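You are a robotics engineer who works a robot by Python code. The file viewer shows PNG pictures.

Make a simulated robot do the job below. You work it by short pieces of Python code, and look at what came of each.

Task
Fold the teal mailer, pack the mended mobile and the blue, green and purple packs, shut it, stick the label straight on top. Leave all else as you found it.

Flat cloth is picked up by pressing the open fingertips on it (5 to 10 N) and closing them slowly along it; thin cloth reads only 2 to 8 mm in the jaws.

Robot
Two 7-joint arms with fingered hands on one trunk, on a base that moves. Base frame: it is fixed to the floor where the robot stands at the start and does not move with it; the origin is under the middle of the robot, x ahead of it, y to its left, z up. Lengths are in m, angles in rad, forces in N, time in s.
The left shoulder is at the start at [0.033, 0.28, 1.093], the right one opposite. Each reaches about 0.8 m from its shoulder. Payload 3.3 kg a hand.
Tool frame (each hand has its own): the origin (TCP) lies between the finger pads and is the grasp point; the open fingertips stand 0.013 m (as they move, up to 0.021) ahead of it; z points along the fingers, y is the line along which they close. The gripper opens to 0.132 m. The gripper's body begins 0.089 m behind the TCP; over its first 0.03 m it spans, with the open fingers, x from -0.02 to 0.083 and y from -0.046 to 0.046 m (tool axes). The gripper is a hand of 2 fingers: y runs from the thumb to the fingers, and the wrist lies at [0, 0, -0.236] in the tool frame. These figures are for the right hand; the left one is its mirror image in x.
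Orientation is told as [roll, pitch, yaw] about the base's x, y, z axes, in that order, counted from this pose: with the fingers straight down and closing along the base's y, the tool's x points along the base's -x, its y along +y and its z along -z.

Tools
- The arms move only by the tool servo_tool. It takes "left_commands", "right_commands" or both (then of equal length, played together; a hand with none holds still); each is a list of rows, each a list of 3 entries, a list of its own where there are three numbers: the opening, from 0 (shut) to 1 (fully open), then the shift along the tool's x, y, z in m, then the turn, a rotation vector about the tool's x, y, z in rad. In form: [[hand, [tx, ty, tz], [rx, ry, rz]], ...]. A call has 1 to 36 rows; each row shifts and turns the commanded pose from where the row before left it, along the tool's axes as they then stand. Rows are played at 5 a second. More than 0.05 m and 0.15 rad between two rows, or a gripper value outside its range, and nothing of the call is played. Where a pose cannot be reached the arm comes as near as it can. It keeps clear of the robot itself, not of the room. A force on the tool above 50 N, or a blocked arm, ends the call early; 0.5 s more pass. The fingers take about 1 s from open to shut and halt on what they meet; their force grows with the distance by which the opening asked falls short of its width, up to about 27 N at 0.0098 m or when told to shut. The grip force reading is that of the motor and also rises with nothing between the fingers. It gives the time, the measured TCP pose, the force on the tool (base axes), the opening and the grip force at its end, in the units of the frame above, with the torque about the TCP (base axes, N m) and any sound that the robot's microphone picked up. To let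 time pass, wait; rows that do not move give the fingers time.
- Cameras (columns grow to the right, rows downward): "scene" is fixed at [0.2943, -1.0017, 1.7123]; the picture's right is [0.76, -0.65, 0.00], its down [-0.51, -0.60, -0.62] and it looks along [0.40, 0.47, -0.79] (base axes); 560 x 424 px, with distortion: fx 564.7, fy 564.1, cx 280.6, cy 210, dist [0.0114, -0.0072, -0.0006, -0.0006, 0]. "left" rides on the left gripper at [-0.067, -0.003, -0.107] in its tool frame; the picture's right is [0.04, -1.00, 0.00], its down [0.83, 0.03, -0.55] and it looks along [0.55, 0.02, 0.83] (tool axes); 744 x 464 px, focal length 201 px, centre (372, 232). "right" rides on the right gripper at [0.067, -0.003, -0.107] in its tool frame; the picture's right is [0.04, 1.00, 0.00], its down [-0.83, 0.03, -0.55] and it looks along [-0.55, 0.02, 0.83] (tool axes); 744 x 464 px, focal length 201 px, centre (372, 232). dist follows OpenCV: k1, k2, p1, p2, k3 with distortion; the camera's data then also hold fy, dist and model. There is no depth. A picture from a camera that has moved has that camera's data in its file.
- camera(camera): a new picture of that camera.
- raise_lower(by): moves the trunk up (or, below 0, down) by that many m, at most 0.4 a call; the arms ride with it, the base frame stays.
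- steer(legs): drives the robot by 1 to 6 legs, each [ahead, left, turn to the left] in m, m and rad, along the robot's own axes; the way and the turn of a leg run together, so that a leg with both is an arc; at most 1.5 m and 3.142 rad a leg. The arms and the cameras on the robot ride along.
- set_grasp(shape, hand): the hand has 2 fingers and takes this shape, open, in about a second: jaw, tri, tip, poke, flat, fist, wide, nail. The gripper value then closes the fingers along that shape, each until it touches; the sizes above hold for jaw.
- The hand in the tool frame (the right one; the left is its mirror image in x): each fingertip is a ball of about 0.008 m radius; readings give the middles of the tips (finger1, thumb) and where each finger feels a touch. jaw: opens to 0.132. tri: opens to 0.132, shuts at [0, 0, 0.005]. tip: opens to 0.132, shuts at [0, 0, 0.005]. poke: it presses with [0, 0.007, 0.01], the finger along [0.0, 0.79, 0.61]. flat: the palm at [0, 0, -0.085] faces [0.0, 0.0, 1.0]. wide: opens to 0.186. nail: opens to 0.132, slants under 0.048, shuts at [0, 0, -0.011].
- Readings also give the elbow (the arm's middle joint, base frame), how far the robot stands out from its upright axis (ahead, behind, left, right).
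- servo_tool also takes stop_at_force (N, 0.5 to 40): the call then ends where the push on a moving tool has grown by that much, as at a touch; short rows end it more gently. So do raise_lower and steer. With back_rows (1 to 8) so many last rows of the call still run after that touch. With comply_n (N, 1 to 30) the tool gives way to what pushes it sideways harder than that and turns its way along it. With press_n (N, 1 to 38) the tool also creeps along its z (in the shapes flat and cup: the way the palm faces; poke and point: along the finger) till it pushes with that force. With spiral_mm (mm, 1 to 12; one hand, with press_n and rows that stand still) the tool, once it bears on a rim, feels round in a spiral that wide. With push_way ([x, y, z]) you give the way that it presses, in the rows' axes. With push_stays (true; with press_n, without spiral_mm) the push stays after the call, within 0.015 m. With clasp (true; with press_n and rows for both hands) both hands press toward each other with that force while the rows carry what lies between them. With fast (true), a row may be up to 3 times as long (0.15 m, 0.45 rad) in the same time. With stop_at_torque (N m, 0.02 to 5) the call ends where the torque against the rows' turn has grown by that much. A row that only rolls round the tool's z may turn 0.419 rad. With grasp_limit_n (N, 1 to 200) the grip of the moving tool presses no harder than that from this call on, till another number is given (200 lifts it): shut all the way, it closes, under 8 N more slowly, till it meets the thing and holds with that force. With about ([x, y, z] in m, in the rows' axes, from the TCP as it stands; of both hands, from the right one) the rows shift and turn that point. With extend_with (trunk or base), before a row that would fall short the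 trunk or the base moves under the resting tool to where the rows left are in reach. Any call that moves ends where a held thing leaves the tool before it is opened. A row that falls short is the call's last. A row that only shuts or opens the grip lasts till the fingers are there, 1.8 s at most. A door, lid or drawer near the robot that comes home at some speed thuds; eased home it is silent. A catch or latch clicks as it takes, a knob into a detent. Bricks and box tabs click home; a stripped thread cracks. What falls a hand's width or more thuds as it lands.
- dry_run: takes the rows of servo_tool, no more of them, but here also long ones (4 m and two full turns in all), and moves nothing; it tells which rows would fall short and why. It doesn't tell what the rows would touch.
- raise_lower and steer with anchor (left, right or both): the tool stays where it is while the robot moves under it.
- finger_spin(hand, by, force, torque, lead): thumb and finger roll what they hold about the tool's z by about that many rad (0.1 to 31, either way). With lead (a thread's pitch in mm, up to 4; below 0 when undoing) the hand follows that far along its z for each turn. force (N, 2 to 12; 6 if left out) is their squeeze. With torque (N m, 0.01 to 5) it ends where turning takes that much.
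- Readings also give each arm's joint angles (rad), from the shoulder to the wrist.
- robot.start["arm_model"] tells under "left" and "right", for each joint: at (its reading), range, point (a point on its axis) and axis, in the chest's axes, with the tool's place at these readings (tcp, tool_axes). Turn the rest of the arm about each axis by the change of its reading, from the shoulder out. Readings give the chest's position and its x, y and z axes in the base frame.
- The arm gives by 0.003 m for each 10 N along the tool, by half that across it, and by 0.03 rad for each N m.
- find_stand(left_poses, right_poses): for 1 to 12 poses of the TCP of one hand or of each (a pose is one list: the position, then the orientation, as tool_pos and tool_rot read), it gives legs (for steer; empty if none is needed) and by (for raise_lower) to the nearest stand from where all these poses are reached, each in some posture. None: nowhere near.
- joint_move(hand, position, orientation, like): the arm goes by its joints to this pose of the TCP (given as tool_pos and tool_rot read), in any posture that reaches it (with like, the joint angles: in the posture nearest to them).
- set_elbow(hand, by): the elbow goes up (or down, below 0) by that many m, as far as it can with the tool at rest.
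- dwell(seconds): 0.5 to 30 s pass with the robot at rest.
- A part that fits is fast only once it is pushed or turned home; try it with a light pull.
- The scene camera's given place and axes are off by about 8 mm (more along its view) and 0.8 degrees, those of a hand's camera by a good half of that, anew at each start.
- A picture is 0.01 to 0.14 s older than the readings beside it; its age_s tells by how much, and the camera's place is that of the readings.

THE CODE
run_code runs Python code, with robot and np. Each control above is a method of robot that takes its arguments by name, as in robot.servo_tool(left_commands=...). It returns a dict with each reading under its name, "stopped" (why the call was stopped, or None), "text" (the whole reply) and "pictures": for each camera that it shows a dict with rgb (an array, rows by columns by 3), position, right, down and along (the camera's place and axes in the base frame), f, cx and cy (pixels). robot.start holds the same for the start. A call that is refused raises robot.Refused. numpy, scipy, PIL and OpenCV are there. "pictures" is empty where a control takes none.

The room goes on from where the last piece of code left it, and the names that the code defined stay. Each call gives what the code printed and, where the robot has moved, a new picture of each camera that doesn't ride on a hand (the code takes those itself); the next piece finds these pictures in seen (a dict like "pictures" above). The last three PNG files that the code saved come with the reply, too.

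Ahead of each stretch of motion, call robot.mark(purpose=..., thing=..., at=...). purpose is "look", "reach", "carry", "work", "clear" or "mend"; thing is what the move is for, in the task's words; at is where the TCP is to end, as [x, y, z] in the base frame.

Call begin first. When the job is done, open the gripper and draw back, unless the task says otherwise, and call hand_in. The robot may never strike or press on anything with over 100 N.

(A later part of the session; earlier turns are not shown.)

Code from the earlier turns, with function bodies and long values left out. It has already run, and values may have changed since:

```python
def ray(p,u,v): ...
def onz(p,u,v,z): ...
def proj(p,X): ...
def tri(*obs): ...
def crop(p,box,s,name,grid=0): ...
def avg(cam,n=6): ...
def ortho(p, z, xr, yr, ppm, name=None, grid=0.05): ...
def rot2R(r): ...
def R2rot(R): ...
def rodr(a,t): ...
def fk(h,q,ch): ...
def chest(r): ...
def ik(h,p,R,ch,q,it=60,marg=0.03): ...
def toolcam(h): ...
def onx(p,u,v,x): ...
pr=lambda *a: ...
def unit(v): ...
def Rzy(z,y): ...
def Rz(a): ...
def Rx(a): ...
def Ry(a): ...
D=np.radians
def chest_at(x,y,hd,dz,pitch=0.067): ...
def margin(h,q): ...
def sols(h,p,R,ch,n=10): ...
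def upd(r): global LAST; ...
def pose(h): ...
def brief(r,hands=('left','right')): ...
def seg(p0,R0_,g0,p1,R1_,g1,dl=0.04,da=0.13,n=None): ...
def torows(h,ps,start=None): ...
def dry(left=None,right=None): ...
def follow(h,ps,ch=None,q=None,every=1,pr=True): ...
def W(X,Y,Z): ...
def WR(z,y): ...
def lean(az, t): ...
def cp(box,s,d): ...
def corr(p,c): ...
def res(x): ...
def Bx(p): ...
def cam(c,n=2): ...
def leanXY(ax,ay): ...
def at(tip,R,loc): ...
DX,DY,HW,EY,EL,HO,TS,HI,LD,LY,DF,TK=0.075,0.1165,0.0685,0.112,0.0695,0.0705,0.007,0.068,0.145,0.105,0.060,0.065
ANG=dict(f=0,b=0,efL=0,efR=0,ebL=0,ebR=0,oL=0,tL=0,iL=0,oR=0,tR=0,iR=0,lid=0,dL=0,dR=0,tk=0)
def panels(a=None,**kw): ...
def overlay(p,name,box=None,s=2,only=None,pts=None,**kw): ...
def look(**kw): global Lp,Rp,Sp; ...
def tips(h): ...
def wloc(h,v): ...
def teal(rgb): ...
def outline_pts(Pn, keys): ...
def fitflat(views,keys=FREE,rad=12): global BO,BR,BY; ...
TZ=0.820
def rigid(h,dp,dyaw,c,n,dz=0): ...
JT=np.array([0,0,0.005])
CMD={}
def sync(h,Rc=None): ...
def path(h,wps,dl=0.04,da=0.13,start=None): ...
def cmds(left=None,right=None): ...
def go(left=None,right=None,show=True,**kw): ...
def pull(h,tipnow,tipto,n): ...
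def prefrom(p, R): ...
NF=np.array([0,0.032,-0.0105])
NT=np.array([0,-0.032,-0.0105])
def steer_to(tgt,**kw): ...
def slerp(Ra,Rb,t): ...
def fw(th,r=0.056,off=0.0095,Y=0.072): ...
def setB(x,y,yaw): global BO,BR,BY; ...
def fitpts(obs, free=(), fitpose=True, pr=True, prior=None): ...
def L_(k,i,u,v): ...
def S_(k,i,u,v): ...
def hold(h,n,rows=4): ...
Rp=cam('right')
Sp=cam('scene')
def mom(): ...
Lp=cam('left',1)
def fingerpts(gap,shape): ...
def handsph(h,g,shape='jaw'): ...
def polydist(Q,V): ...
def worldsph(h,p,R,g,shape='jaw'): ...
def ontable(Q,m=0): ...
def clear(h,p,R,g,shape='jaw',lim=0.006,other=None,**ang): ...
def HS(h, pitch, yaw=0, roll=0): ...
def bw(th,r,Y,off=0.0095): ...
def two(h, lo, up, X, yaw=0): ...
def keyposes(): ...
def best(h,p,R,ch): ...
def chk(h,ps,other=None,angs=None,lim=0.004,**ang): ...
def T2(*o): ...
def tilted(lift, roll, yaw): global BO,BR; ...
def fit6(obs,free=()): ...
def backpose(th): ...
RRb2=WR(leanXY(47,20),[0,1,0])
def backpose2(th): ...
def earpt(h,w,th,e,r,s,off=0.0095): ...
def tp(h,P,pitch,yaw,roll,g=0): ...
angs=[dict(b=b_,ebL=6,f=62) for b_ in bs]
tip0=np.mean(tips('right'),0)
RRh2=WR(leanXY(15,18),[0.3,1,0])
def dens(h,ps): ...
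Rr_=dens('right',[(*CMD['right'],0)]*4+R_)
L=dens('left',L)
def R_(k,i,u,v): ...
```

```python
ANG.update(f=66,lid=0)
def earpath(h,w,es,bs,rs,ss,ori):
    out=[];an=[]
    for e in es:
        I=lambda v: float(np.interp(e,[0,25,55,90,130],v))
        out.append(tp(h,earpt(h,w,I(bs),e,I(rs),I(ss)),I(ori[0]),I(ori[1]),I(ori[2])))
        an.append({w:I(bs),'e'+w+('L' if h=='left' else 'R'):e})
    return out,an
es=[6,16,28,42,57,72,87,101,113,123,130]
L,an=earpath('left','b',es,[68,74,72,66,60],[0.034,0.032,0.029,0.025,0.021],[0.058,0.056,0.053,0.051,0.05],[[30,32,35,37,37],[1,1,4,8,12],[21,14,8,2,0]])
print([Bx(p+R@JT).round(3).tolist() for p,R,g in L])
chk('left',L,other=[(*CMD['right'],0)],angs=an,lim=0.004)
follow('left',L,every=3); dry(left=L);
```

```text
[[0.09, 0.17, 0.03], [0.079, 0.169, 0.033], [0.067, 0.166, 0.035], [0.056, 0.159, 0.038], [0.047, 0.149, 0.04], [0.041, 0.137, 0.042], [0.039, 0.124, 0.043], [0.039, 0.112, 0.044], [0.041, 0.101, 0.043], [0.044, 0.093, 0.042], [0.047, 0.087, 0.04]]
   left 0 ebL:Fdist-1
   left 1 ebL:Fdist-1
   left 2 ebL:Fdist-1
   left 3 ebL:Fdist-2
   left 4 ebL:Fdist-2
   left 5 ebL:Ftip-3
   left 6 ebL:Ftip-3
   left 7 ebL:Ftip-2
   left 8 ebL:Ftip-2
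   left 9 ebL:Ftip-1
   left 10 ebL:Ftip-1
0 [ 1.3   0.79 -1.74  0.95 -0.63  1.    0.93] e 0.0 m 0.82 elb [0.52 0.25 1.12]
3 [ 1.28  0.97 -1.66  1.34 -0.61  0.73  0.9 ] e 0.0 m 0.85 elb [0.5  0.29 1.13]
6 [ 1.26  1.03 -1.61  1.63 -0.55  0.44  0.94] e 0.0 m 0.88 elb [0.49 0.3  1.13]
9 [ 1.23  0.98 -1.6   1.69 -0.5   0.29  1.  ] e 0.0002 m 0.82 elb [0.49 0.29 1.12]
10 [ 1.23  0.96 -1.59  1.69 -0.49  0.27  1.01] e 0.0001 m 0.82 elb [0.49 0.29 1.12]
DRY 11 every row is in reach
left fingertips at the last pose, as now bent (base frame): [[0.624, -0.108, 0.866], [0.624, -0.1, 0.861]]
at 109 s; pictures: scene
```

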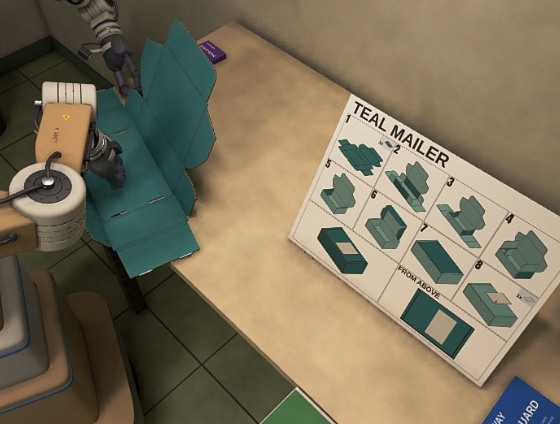

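```python
robot.mark(purpose='work',thing='teal mailer left back ear',at=L[-1][0].round(3).tolist())
hold('right',22,rows=3)
r=go(left=dens('left',L))
look(b=60,ebL=130)
```

```text
t 109.7 stopped: None
  right [0.5545, -0.2031, 0.834] [0.367, -0.164, -0.513] F [-2.7, -5.0, 19.7] gap 0.0003 g 26.9 q [ 1.34 -0.04 -1.5   1.38 -1.2  -0.42  1.44]
  > left_mean force: [0.15, 0.25, -0.17]
  > right_mean force: [-1.58, -3.44, 13.37]
  > right joints allow a turn about the tool's z of: [1.92, -4.014]
[array([ 0.0031, -0.0161,  0.01  ]), array([-0.0001, -0.0253,  0.0097])]
t 113.0 stopped: None
  left [0.6237, -0.1003, 0.8657] [0.926, -0.007, 3.138] F [-0.7, 0.6, -0.7] gap 0.0 g 27.5 q [ 1.26  0.96 -1.64  1.68 -0.47  0.3   1.02]
  > left joints allow a turn about the tool's z of: [4.363, -2.094]
  err left [ 0.0002 -0.0011  0.0002] 0.008 tips [array([0.0487, 0.0819, 0.0441]), array([0.0476, 0.0895, 0.0393])]
at 113 s; pictures: scene, l.png, r.png, s.png
```

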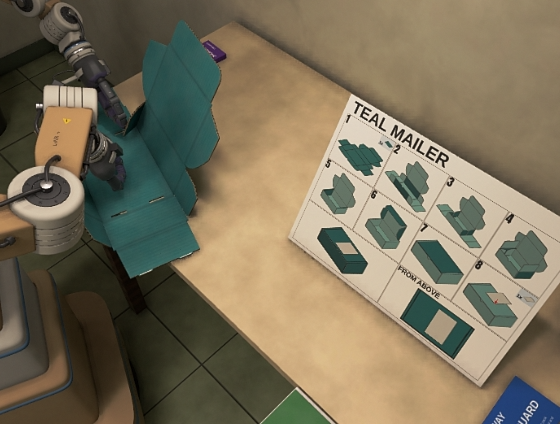

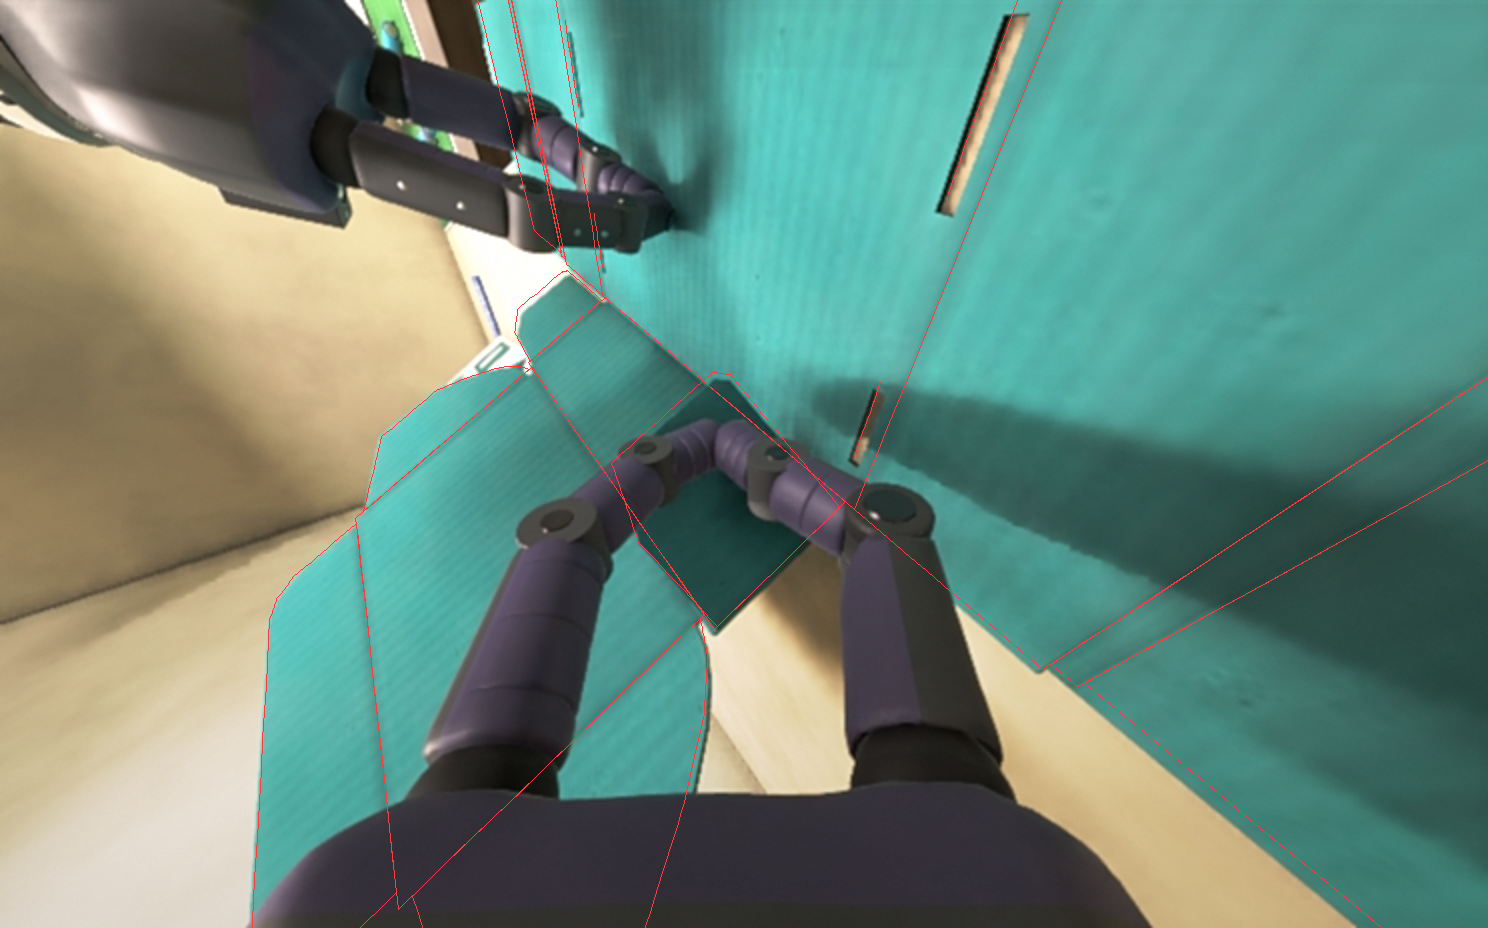

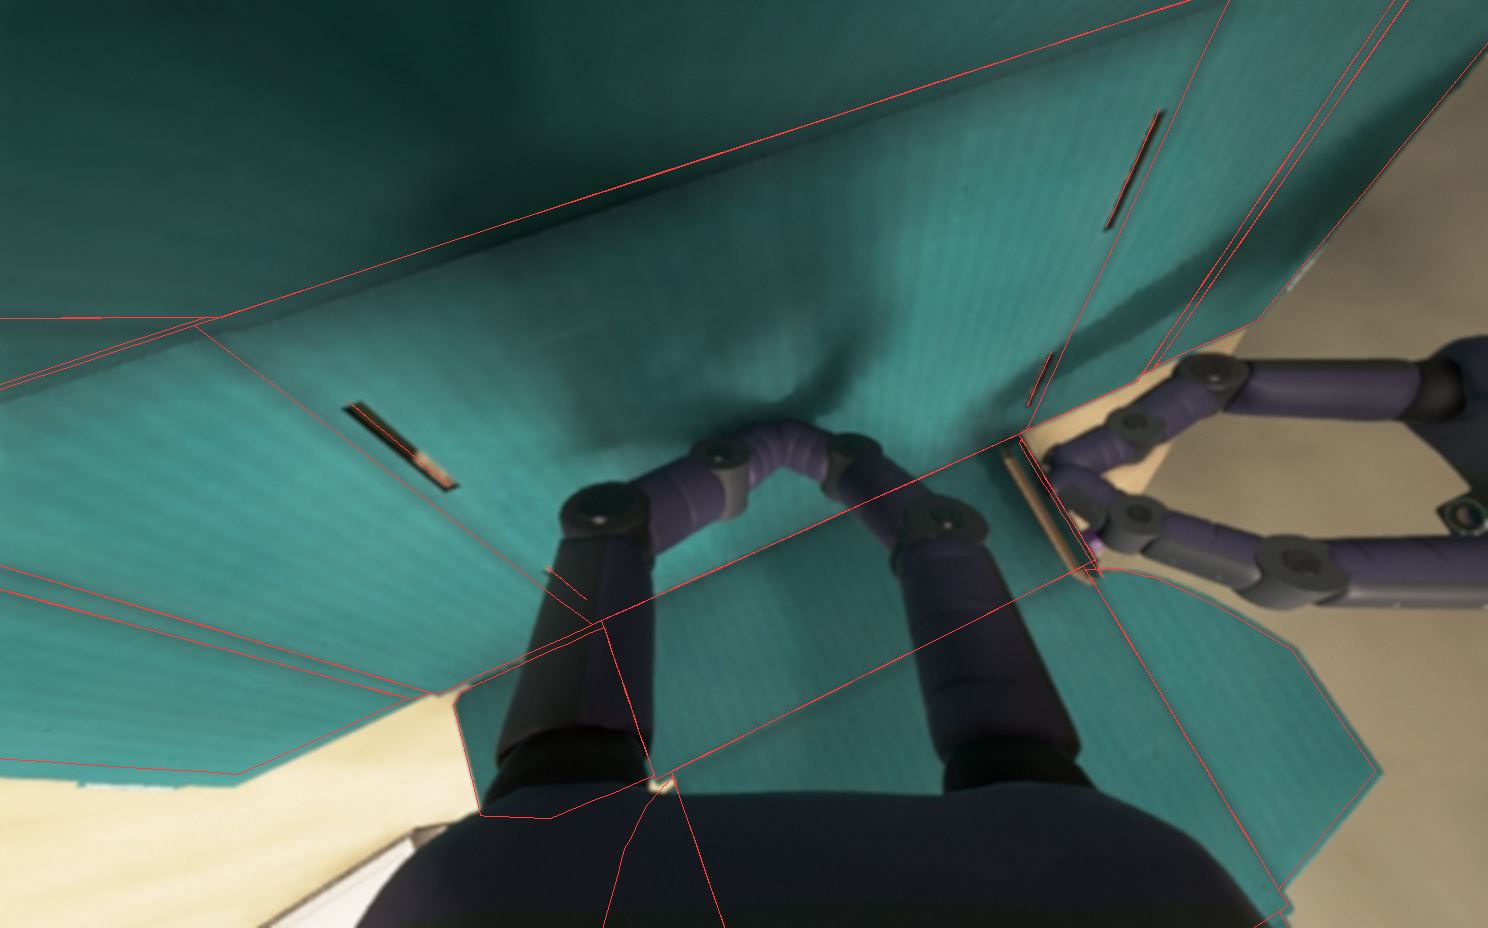

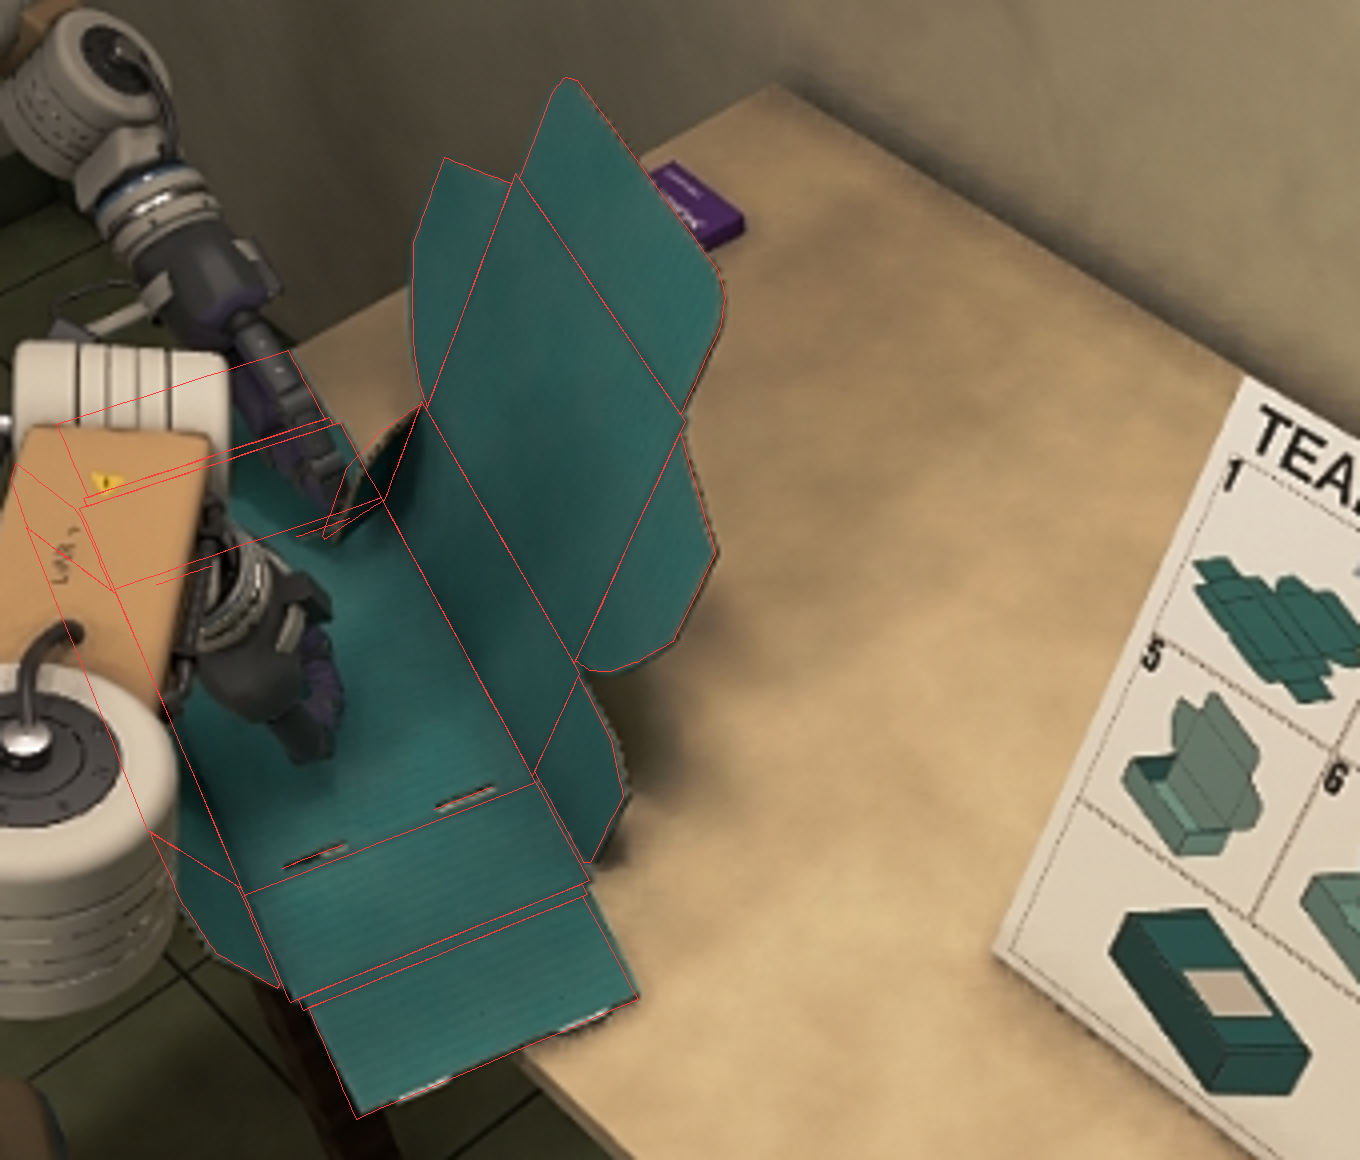

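```python
way=[((0.033,0.103,0.046),37,11,0),((0.018,0.13,0.052),36,9,-2),((-0.006,0.158,0.059),35,8,-5),((-0.042,0.182,0.064),34,7,-8),((-0.08,0.196,0.062),33,7,-11),((-0.108,0.197,0.049),32,7,-14),((-0.112,0.184,0.034),31,6,-17),((-0.103,0.172,0.027),30,5,-19)]
L1_=[tp('left',W(*w[0]),*w[1:]) for w in way]
an1=[dict(ebL=e,b=60) for e in (105,75,62,62,62,62,62,62)]
es=[2,10,20,32,45,59,73,87,101,113,123,130]
L2_,an2=earpath('left','f',es,[70,80,76,70,66],[0.03,0.028,0.027,0.025,0.022],[0.059,0.057,0.054,0.052,0.05],[[30,32,35,37,37],[3,1,-2,-6,-9],[-18,-12,-6,0,0]])
for a_ in an2: a_.update(ebL=62,b=60)
print([Bx(p+R@JT).round(3).tolist() for p,R,g in L2_])
chk('left',L1_+L2_,other=[(*CMD['right'],0)],angs=an1+an2,lim=0.005)
follow('left',L1_+L2_,every=3); dry(left=L1_+L2_);
```

```text
[[-0.092, 0.171, 0.026], [-0.082, 0.171, 0.028], [-0.07, 0.169, 0.03], [-0.059, 0.165, 0.031], [-0.05, 0.158, 0.034], [-0.042, 0.148, 0.036], [-0.037, 0.137, 0.039], [-0.035, 0.124, 0.041], [-0.035, 0.112, 0.041], [-0.037, 0.101, 0.041], [-0.04, 0.093, 0.039], [-0.043, 0.087, 0.038]]
   left 0 ebL:Ftip-5
   left 1 ebL:Ttip-2
   left 7 efL:Fdist3
   left 8 efL:Fdist-2
   left 9 efL:Fdist-1
   left 10 efL:Fdist-0
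   left 11 efL:Ftip-1
   left 12 efL:Ftip-2
   left 13 efL:Ftip-2
   left 14 efL:Ftip-3
   left 15 efL:Ftip-3
   left 16 efL:Ftip-2
   left 17 efL:Ftip-2
   left 18 efL:Ftip-2
   left 19 efL:Ftip-1
0 [ 1.26  1.02 -1.64  1.73 -0.48  0.31  1.  ] e 0.0 m 0.78 elb [0.48 0.3  1.13]
3 [ 1.26  1.36 -1.69  1.9  -0.48  0.51  0.7 ] e 0.0 m 0.61 elb [0.42 0.37 1.16]
6 [ 1.11  1.47 -1.81  2.02 -0.29  0.49  0.4 ] e 0.0 m 0.49 elb [0.39 0.39 1.16]
9 [ 1.15  1.33 -1.79  1.88 -0.35  0.56  0.43] e 0.0 m 0.63 elb [0.42 0.37 1.14]
12 [ 1.25  1.21 -1.75  1.79 -0.5   0.57  0.59] e 0.0 m 0.73 elb [0.45 0.35 1.14]
15 [ 1.32  1.07 -1.73  1.74 -0.61  0.54  0.74] e 0.0 m 0.77 elb [0.48 0.31 1.14]
18 [ 1.32  0.99 -1.72  1.75 -0.61  0.5   0.77] e 0.0001 m 0.77 elb [0.49 0.3  1.14]
19 [ 1.31  0.98 -1.72  1.75 -0.61  0.49  0.78] e 0.0001 m 0.76 elb [0.49 0.29 1.13]
DRY 20 every row is in reach
left fingertips at the last pose, as now bent (base frame): [[0.534, -0.089, 0.864], [0.537, -0.081, 0.859]]
at 113 s; pictures: scene
```

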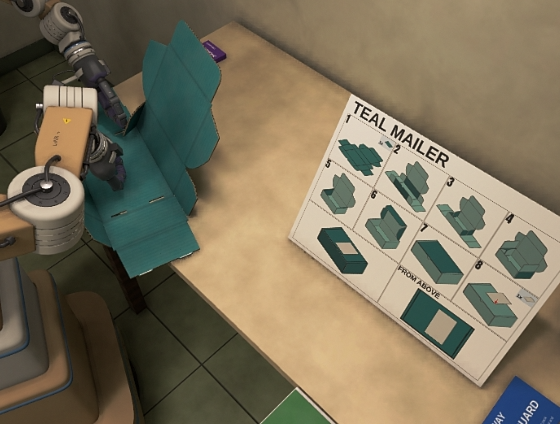

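```python
robot.mark(purpose='reach',thing='teal mailer left front ear',at=L1_[-1][0].round(3).tolist())
r=go(left=dens('left',L1_))
look(b=60,ebL=62)
```

```text
t 115.0 stopped: None
  left [0.4942, 0.0141, 0.8506] [1.022, 0.28, 2.847] F [0.6, -1.0, -0.4] gap 0.0 g 26.9 q [ 1.04  1.4  -1.75  1.97 -0.28  0.51  0.37]
  > left joints allow a turn about the tool's z of: [3.316, -2.618]
  err left [-0.0008 -0.0014 -0.001 ] 0.006 tips [array([-0.1046,  0.1667,  0.0299]), array([-0.1019,  0.1736,  0.0247])]
at 115 s; pictures: scene, l.png, r.png, s.png
```

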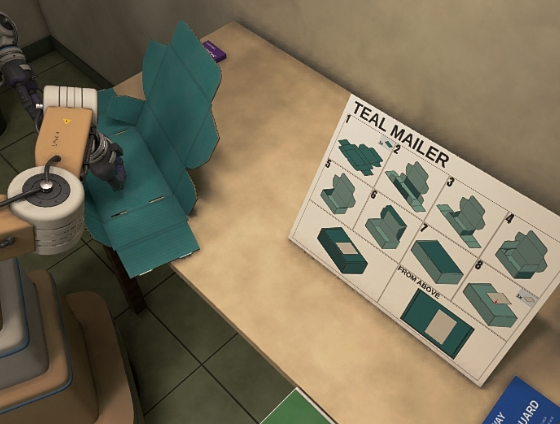

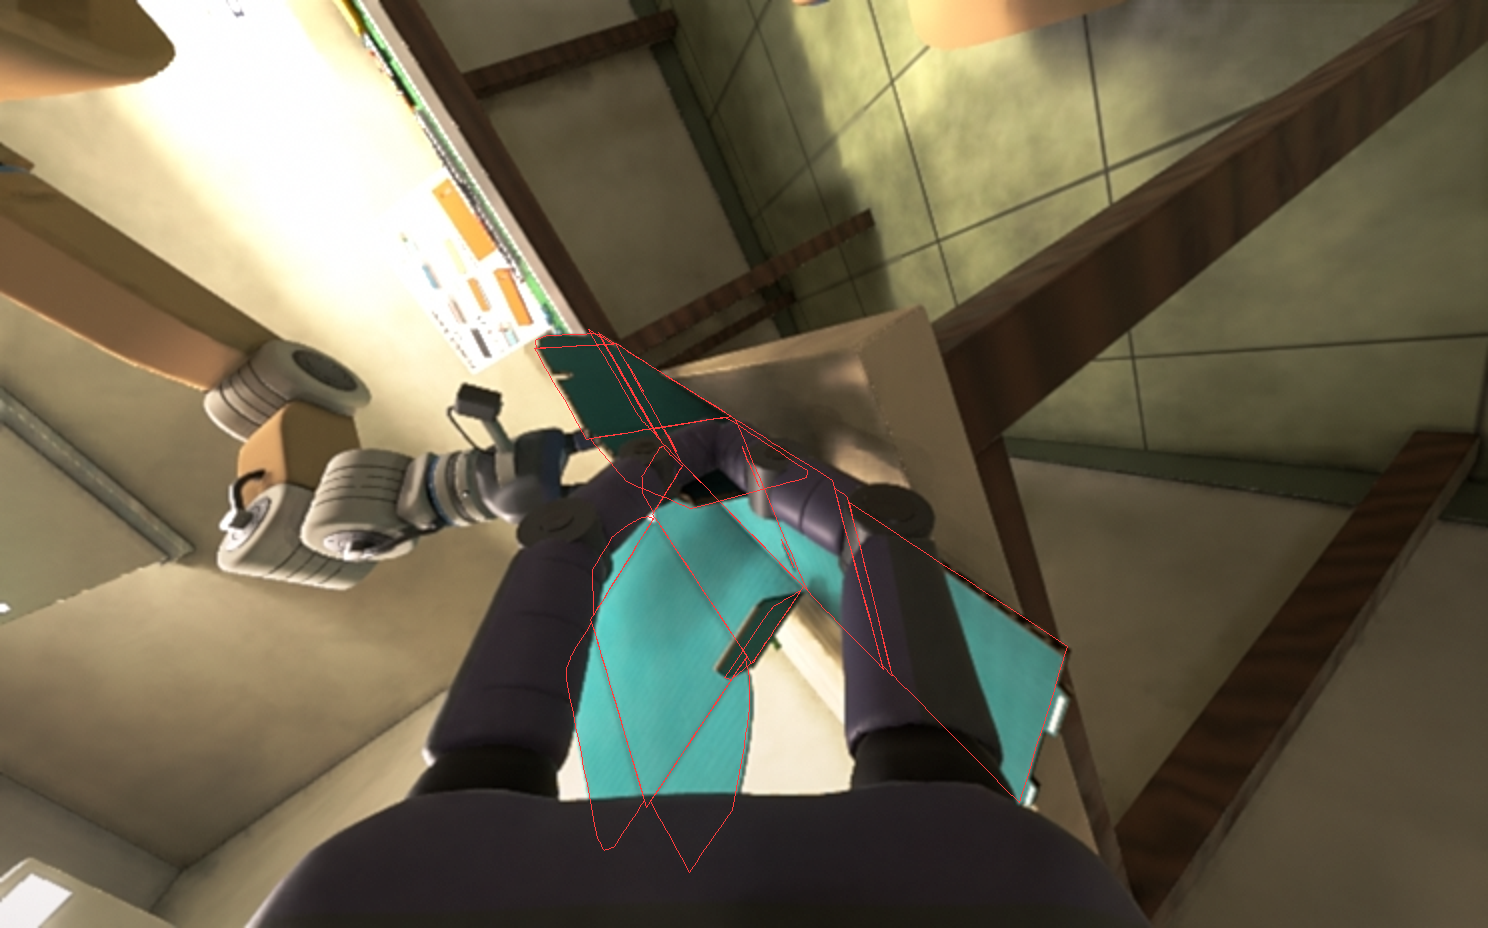

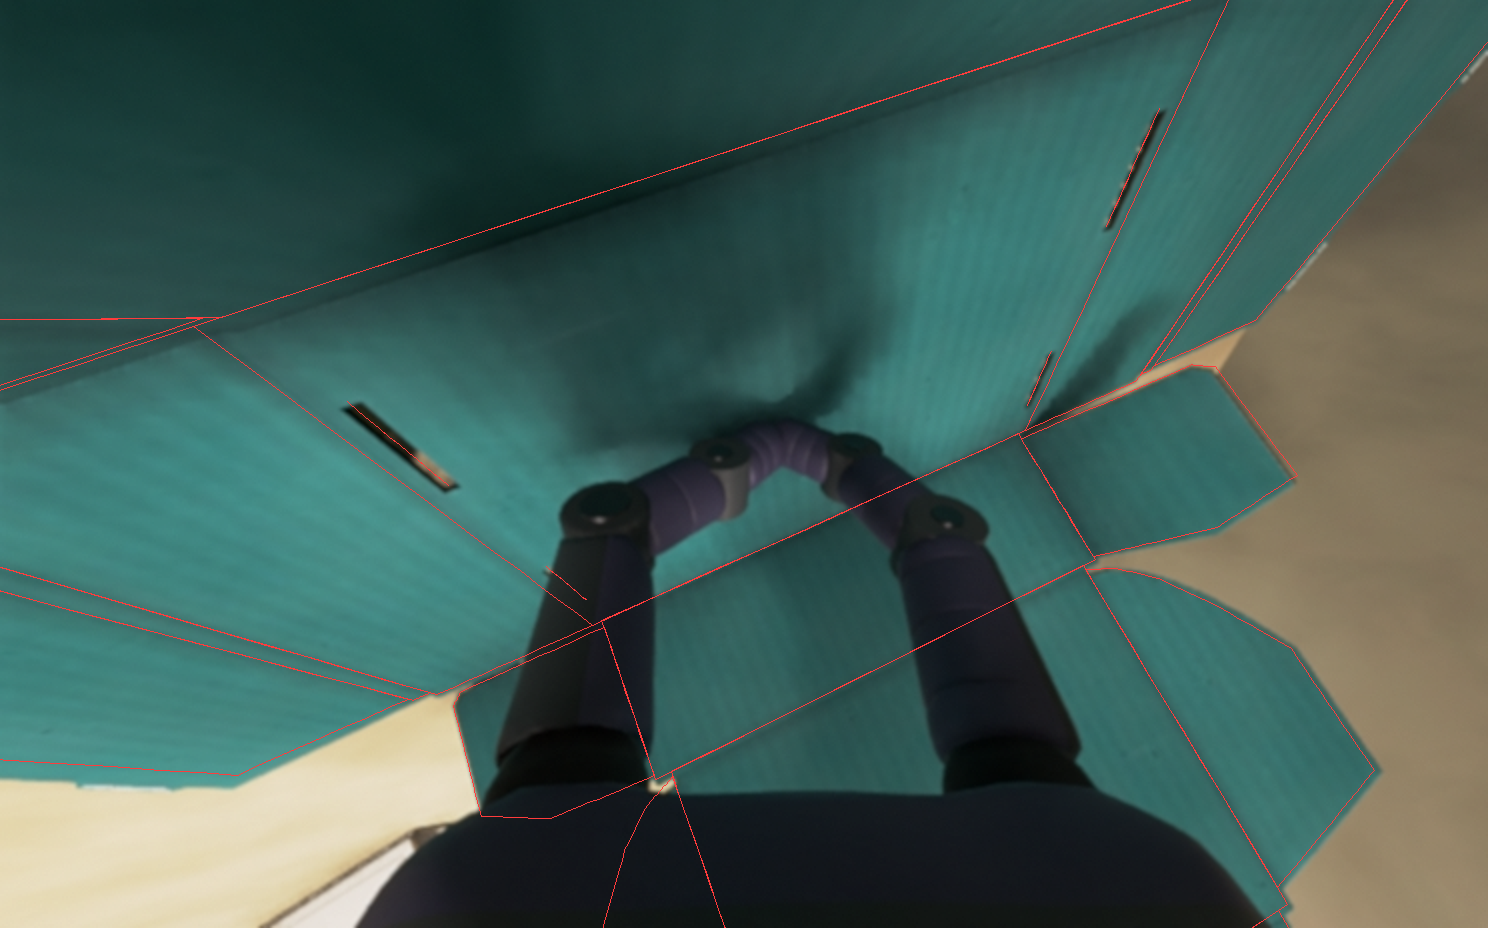

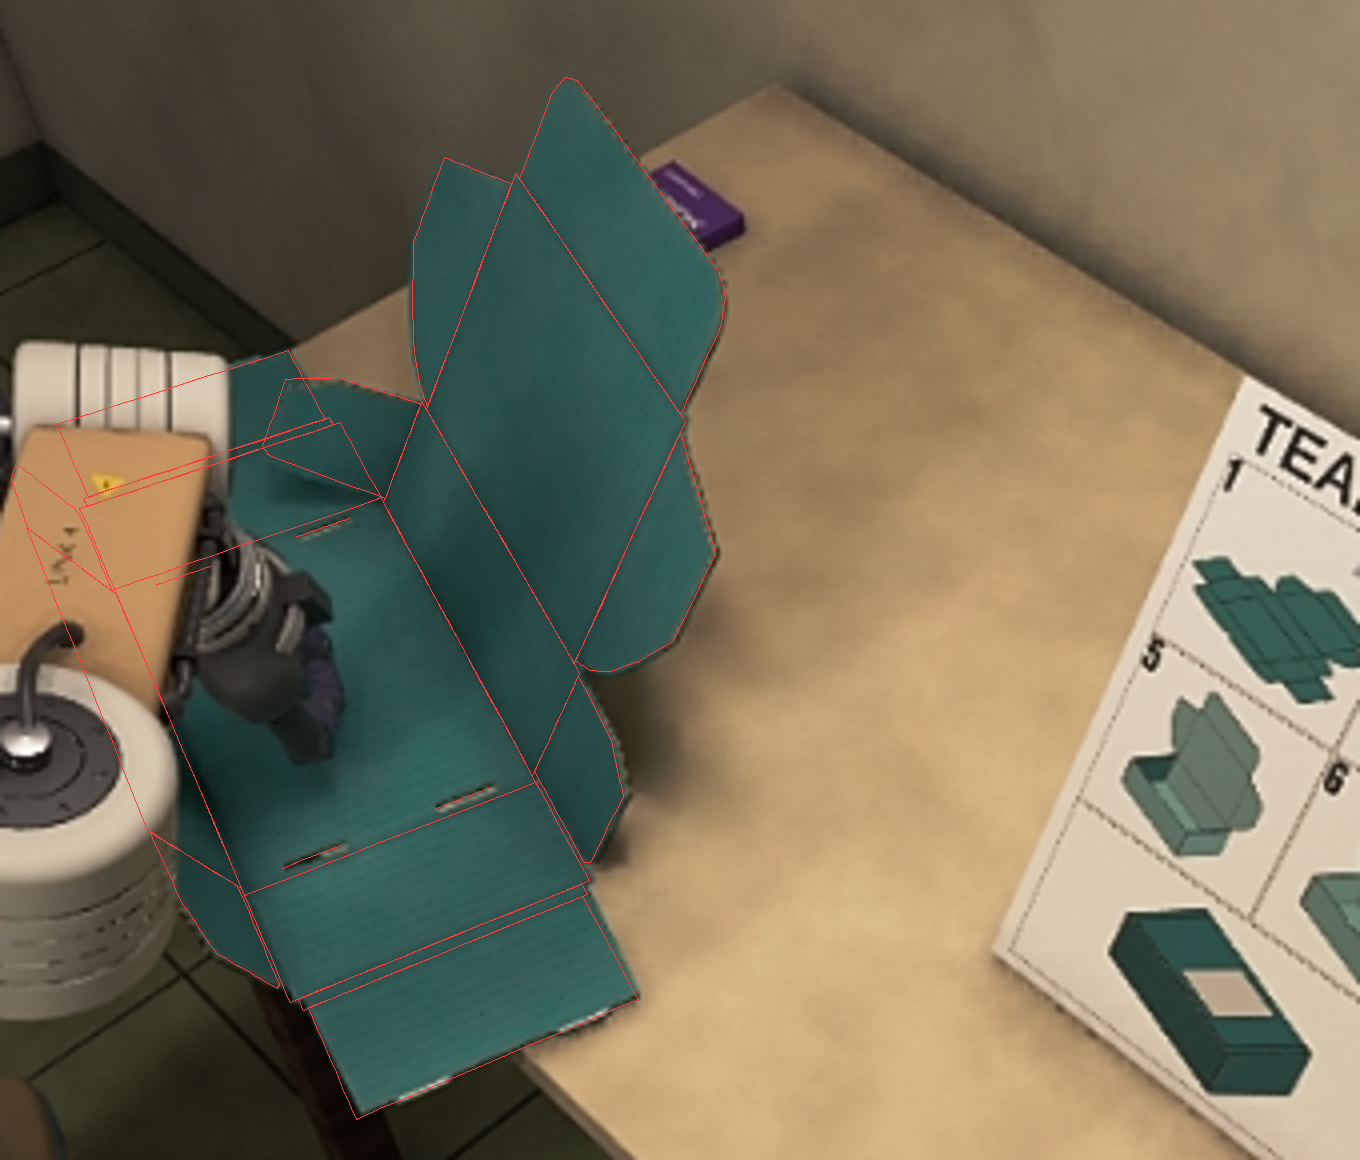

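```python
ANG.update(b=60,ebL=65)
robot.mark(purpose='work',thing='teal mailer left front ear',at=L2_[-1][0].round(3).tolist())
r=go(left=dens('left',L2_))
look(efL=133)
```

```text
t 117.8 stopped: None
  left [0.5383, -0.0799, 0.8614] [0.924, -0.007, 2.777] F [0.0, 1.5, -0.1] gap 0.0 g 27.1 q [ 1.31  0.99 -1.7   1.76 -0.62  0.48  0.78]
  > left joints allow a turn about the tool's z of: [4.014, -2.269]
  err left [ 0.0018  0.0006 -0.0019] 0.008 tips [array([-0.0421,  0.0851,  0.0392]), array([-0.041 ,  0.0918,  0.0342])]
at 118 s; pictures: scene, l.png, r.png, s.png
```

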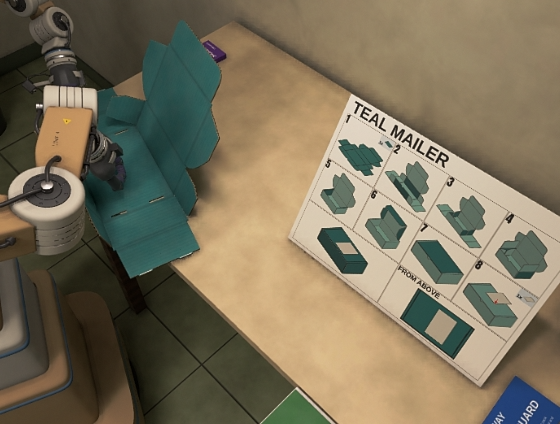

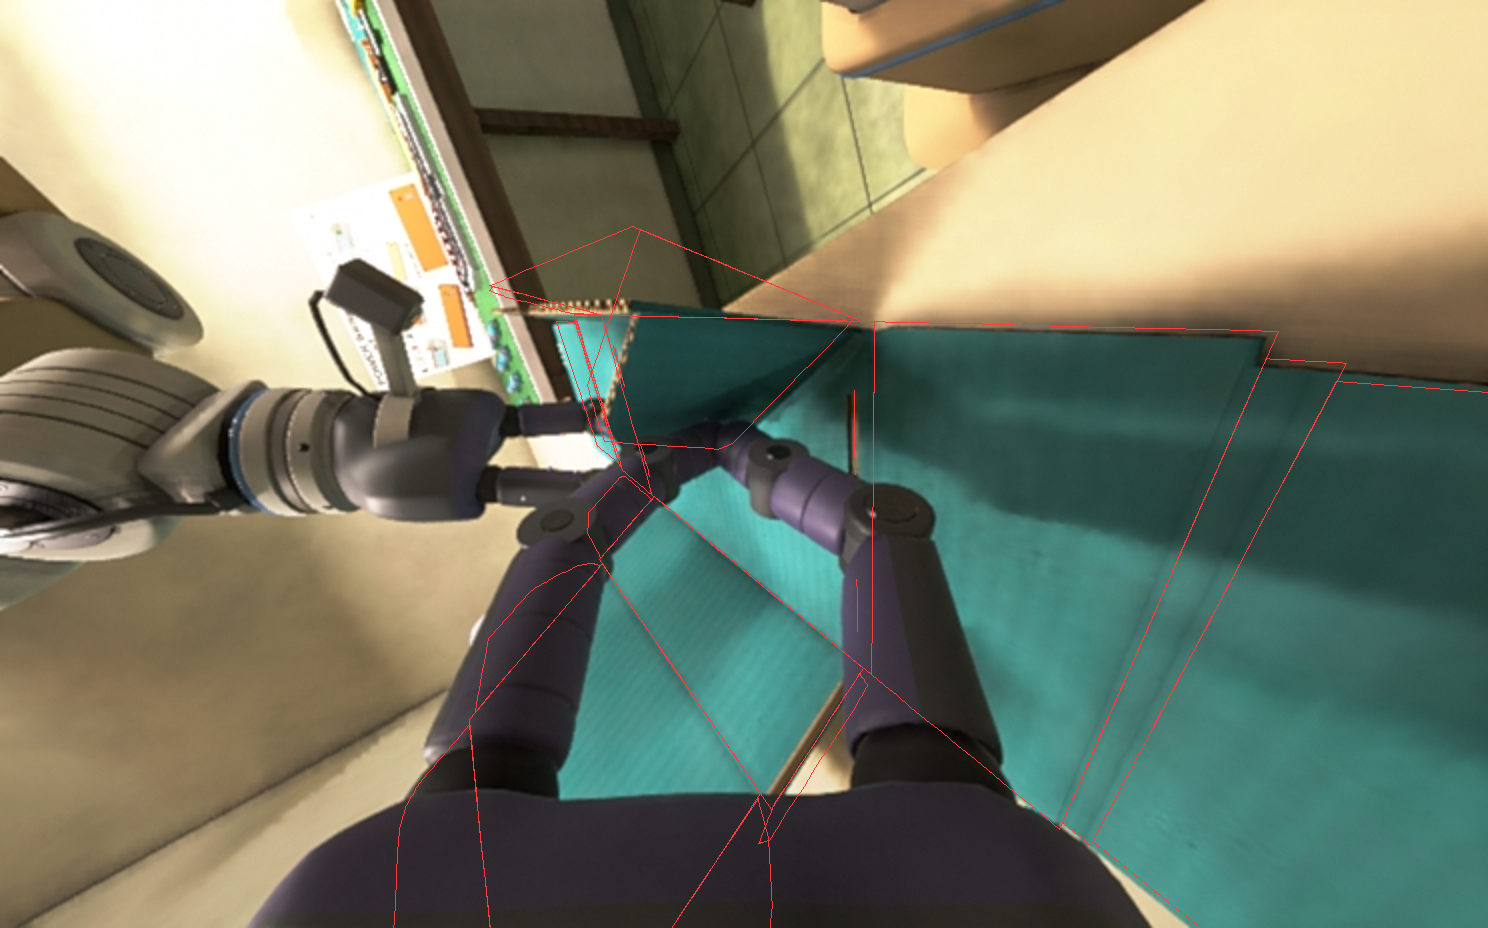

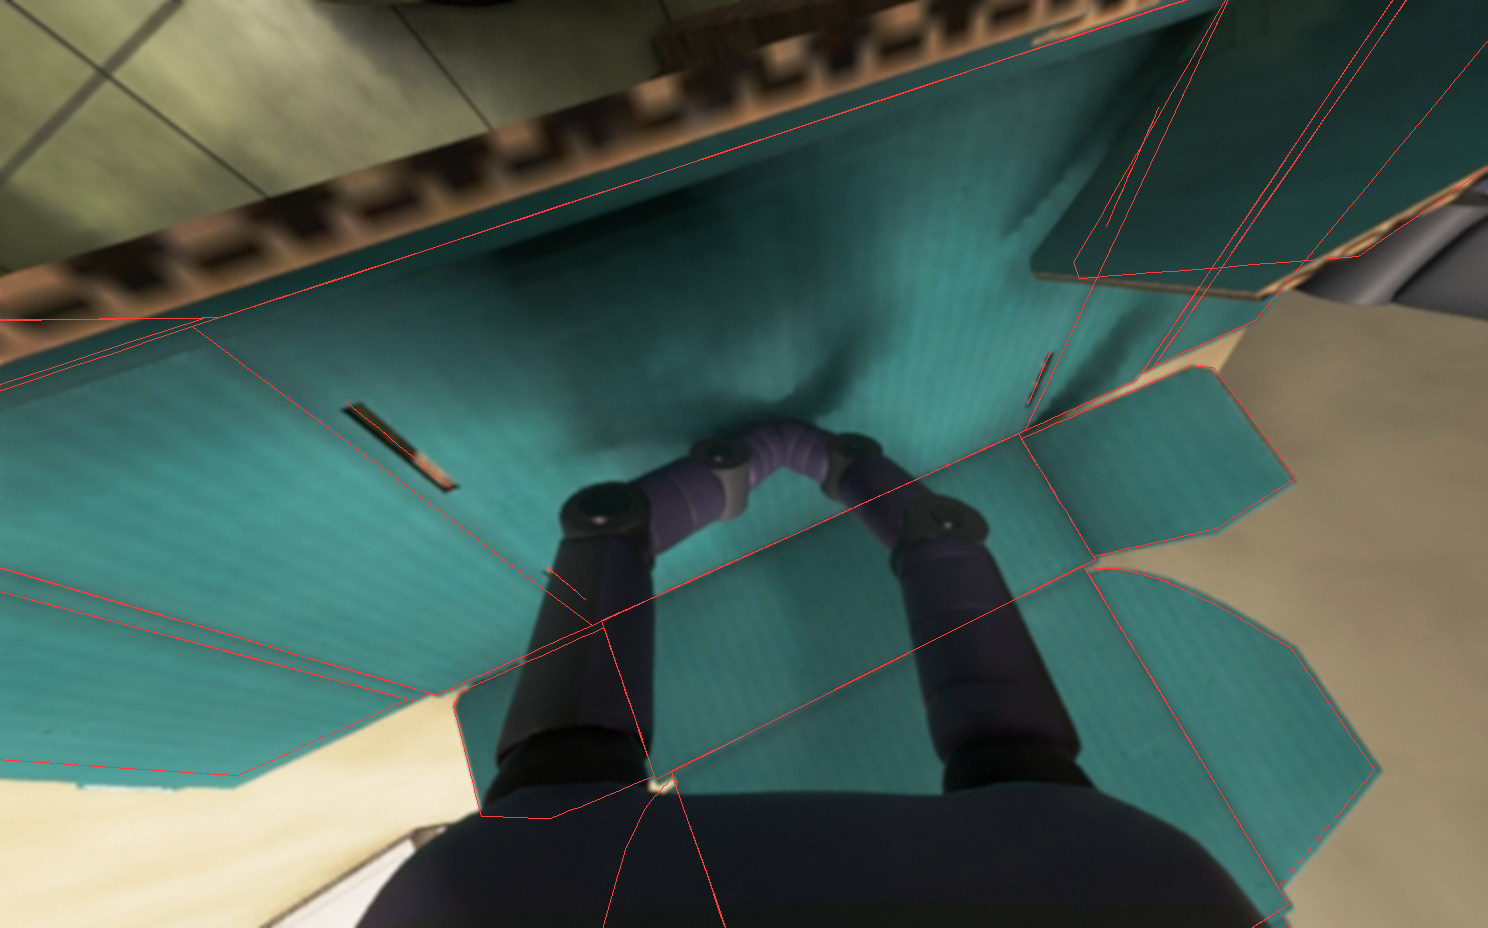

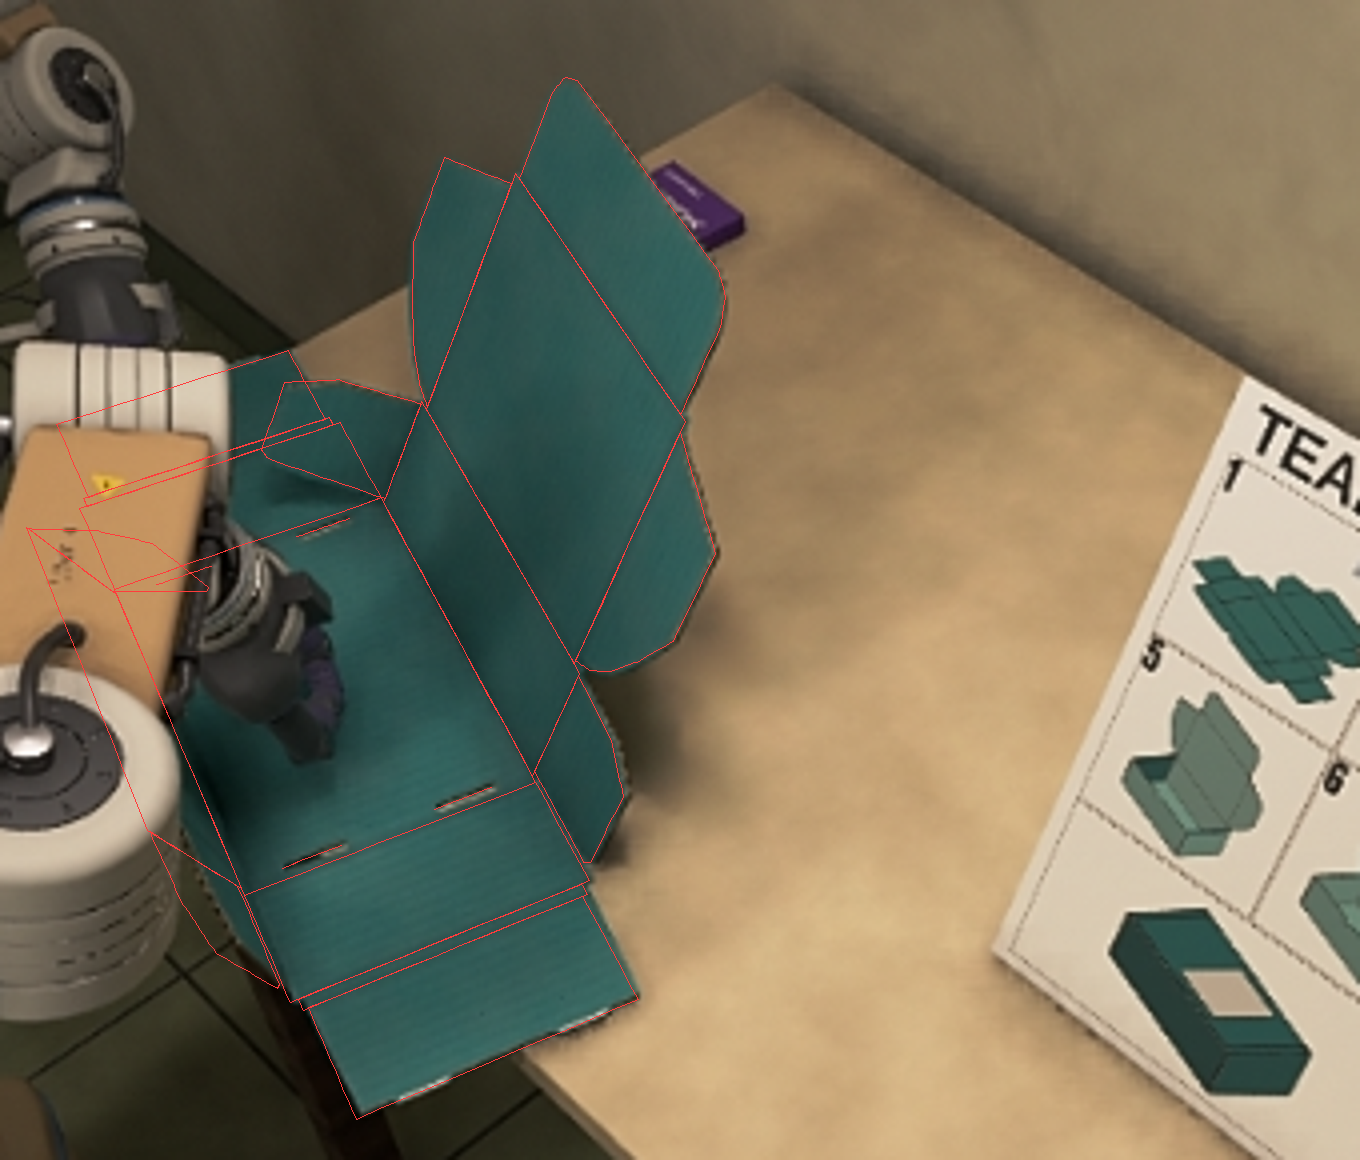

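```python
print(JT,NF,NT)
for gp in (0,0.02,0.04,0.06,0.08,0.1,0.132): print(gp,[np.round(q,3).tolist() for q in fingerpts(gp,'jaw')])
for x in (0.48,0.52,0.56,0.6,0.65): print(Bx([x,0.0485+0.0785*(x-0.476),TZ]).round(3))
fitpts([L_('f',2,633,305),L_('efR',3,495,312),R_('efL',3,1258,297),R_('efL',2,1033,273),R_('ebL',3,1297,480),R_('ebL',2,1217,370),L_('sL-1',1,850,392),L_('oL',0,873,327),L_('oL',3,1263,340),R_('sR-1',0,452,488),R_('sR-1',1,352,405),R_('sL1',0,1051,354),R_('sL1',1,1029,405),S_('iR',2,638,999),S_('iR',3,357,1117)],free=('f','efL','ebL'))
```

```text
[0.    0.    0.005] [ 0.      0.032  -0.0105] [ 0.     -0.032  -0.0105]
0 [[0.031, -0.089], [0.038, -0.042], [0.02, -0.011], [0.006, 0.005]]
0.02 [[0.031, -0.089], [0.047, -0.044], [0.03, -0.012], [0.018, 0.005]]
0.04 [[0.031, -0.089], [0.053, -0.046], [0.037, -0.014], [0.028, 0.005]]
0.06 [[0.031, -0.089], [0.057, -0.049], [0.044, -0.015], [0.038, 0.005]]
0.08 [[0.031, -0.089], [0.06, -0.051], [0.052, -0.016], [0.048, 0.005]]
0.1 [[0.031, -0.089], [0.061, -0.052], [0.059, -0.016], [0.058, 0.005]]
0.132 [[0.031, -0.089], [0.059, -0.05], [0.07, -0.016], [0.074, 0.005]]
[-0.125  0.206 -0.002]
[-0.087  0.217 -0.002]
[-0.048  0.229 -0.002]
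[-0.01   0.24  -0.002]
[ 0.038  0.254 -0.002]
pose [ 0.5604 -0.1789 -0.2105] {'f': 75.8, 'efL': 138.7, 'ebL': 63.0} res [-1.3 -1.2  5.7 -0.5 -3.6 -0.2  0.4  0.6 -1.5 -1.2 -2.2 -0.2  2.   1.3  0.6 -0.4  5.5 -0.1 -0.4  0.4 -0.4  0.6 -0.6 -0.3 -1.5  1.   0.6 -0.1  0.4  0.3]
at 118 s; pictures: none, as the robot has not moved
```

```python
def flap(o,t=0,i=0,r=0.055,off=0.0095):
    # point on the outer face of the inner wall, r from the strip's inner crease: (Y,Z)
    u=lambda a: np.array([np.cos(D(a)),np.sin(D(a))])
    return np.array([DY,0])+HO*u(o)+TS*u(o+t)+r*u(o+t+i)+off*u(o+t+i-90)
def upose(h,up,d,pitch,X,yaw=0,roll=0):
    # pose from the upper/inner ball centre, the distance of the ball centres and the hand's pitch
    s=1 if h=='left' else -1; R=HS(h,pitch,yaw,roll)
    return at(W(X,s*up[0],up[1]),R,[0,d/2,0.005]),R,max(0,(d-0.016)/0.132)
ANG.update(f=72,efL=65)
A=[tp('left',W(-0.026,0.103,0.041),37,-7,0),tp('left',W(-0.008,0.128,0.044),35,-3,0),tp('left',W(-0.006,0.165,0.048),31,2,0),tp('left',W(-0.018,0.205,0.047),27,7,0),tp('left',W(-0.032,0.245,0.04),23,12,0),
   upose('left',(0.278,0.028),0.03,19,-0.046,15),upose('left',(0.289,0.0),0.048,15,-0.053,17),upose('left',(0.28,-0.024),0.058,12,-0.053,18),upose('left',(0.262,-0.028),0.06,12,-0.052,18),upose('left',(0.247,-0.026),0.06,12,-0.05,18)]
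anA=[dict(efL=e) for e in (105,75,65,65,65,65,65,65,65,65)]
ths=[2,8,15,23,32,42,52,62,72,81,88]
Bp=[];anB=[]
for th in ths:
    I=lambda v: float(np.interp(th,[0,15,32,52,90],v))
    Bp.append(upose('left',flap(th,r=I([0.052,0.05,0.051,0.053,0.056]),off=I([0.017,0.014,0.010,0.0095,0.0095])),I([0.06,0.06,0.06,0.066,0.076]),I([12,14,18,20,16]),I([-0.05,-0.048,-0.042,-0.03,-0.015]),I([18,18,16,12,6])))
    anB.append(dict(oL=th,efL=max(65,float(np.interp(th,[45,90],[65,88]))),ebL=max(63,float(np.interp(th,[45,90],[63,88])))))
oth=[(*pose('right'),0)]
chk('left',A,other=oth,angs=anA,lim=0.005); print('B'); chk('left',Bp,other=oth,angs=anB,lim=0.005)
follow('left',A+Bp,every=2); dry(left=A+Bp);
```

```text
left 0 efL:Ftip-5
   left 1 efL:Ttip0
   left 9 iL:Fmid-0
B
   left 0 iL:Fdist-5
   left 1 iL:Fdist-5
   left 2 iL:Fdist-4
   left 3 iL:Fdist-4
   left 4 iL:Fdist-3
   left 5 iL:Fdist0
   left 6 iL:Ftip0
   left 7 iL:Ftip1
   left 8 iL:Ftip0
   left 9 iL:Ftip1
   left 10 iL:Ftip1
0 [ 1.32  0.99 -1.7   1.69 -0.63  0.53  0.76] e 0.0 m 0.82 elb [0.49 0.3  1.14]
2 [ 1.23  1.16 -1.67  1.63 -0.51  0.68  0.75] e 0.0 m 0.89 elb [0.46 0.33 1.14]
4 [ 0.97  1.38 -1.66  1.6  -0.16  0.86  0.78] e 0.0 m 0.91 elb [0.4  0.38 1.14]
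6 [ 0.5   1.21 -1.54  1.17  0.47  1.14  1.02] e 0.0 m 0.86 elb [0.39 0.36 1.07]
8 [ 0.39  1.04 -1.46  1.    0.55  1.17  1.05] e 0.0 m 0.83 elb [0.39 0.34 1.03]
10 [ 0.47  1.11 -1.55  1.17  0.53  1.06  1.02] e 0.0 m 0.93 elb [0.39 0.35 1.05]
12 [ 0.61  1.24 -1.66  1.39  0.44  0.96  0.98] e 0.0 m 0.91 elb [0.4  0.37 1.09]
14 [ 0.86  1.38 -1.74  1.62  0.16  0.85  0.89] e 0.0 m 0.83 elb [0.4  0.38 1.13]
16 [ 1.04  1.39 -1.7   1.71 -0.09  0.8   0.86] e 0.0 m 0.8 elb [0.4  0.38 1.14]
18 [ 1.09  1.33 -1.67  1.75 -0.14  0.77  0.89] e 0.0 m 0.76 elb [0.42 0.37 1.14]
20 [ 1.1   1.25 -1.66  1.75 -0.14  0.74  0.92] e 0.0 m 0.76 elb [0.44 0.35 1.13]
DRY 21 every row is in reach
left fingertips at the last pose, as now bent (base frame): [[0.574, -0.04, 0.923], [0.574, -0.035, 0.916]]
at 118 s; pictures: scene
```

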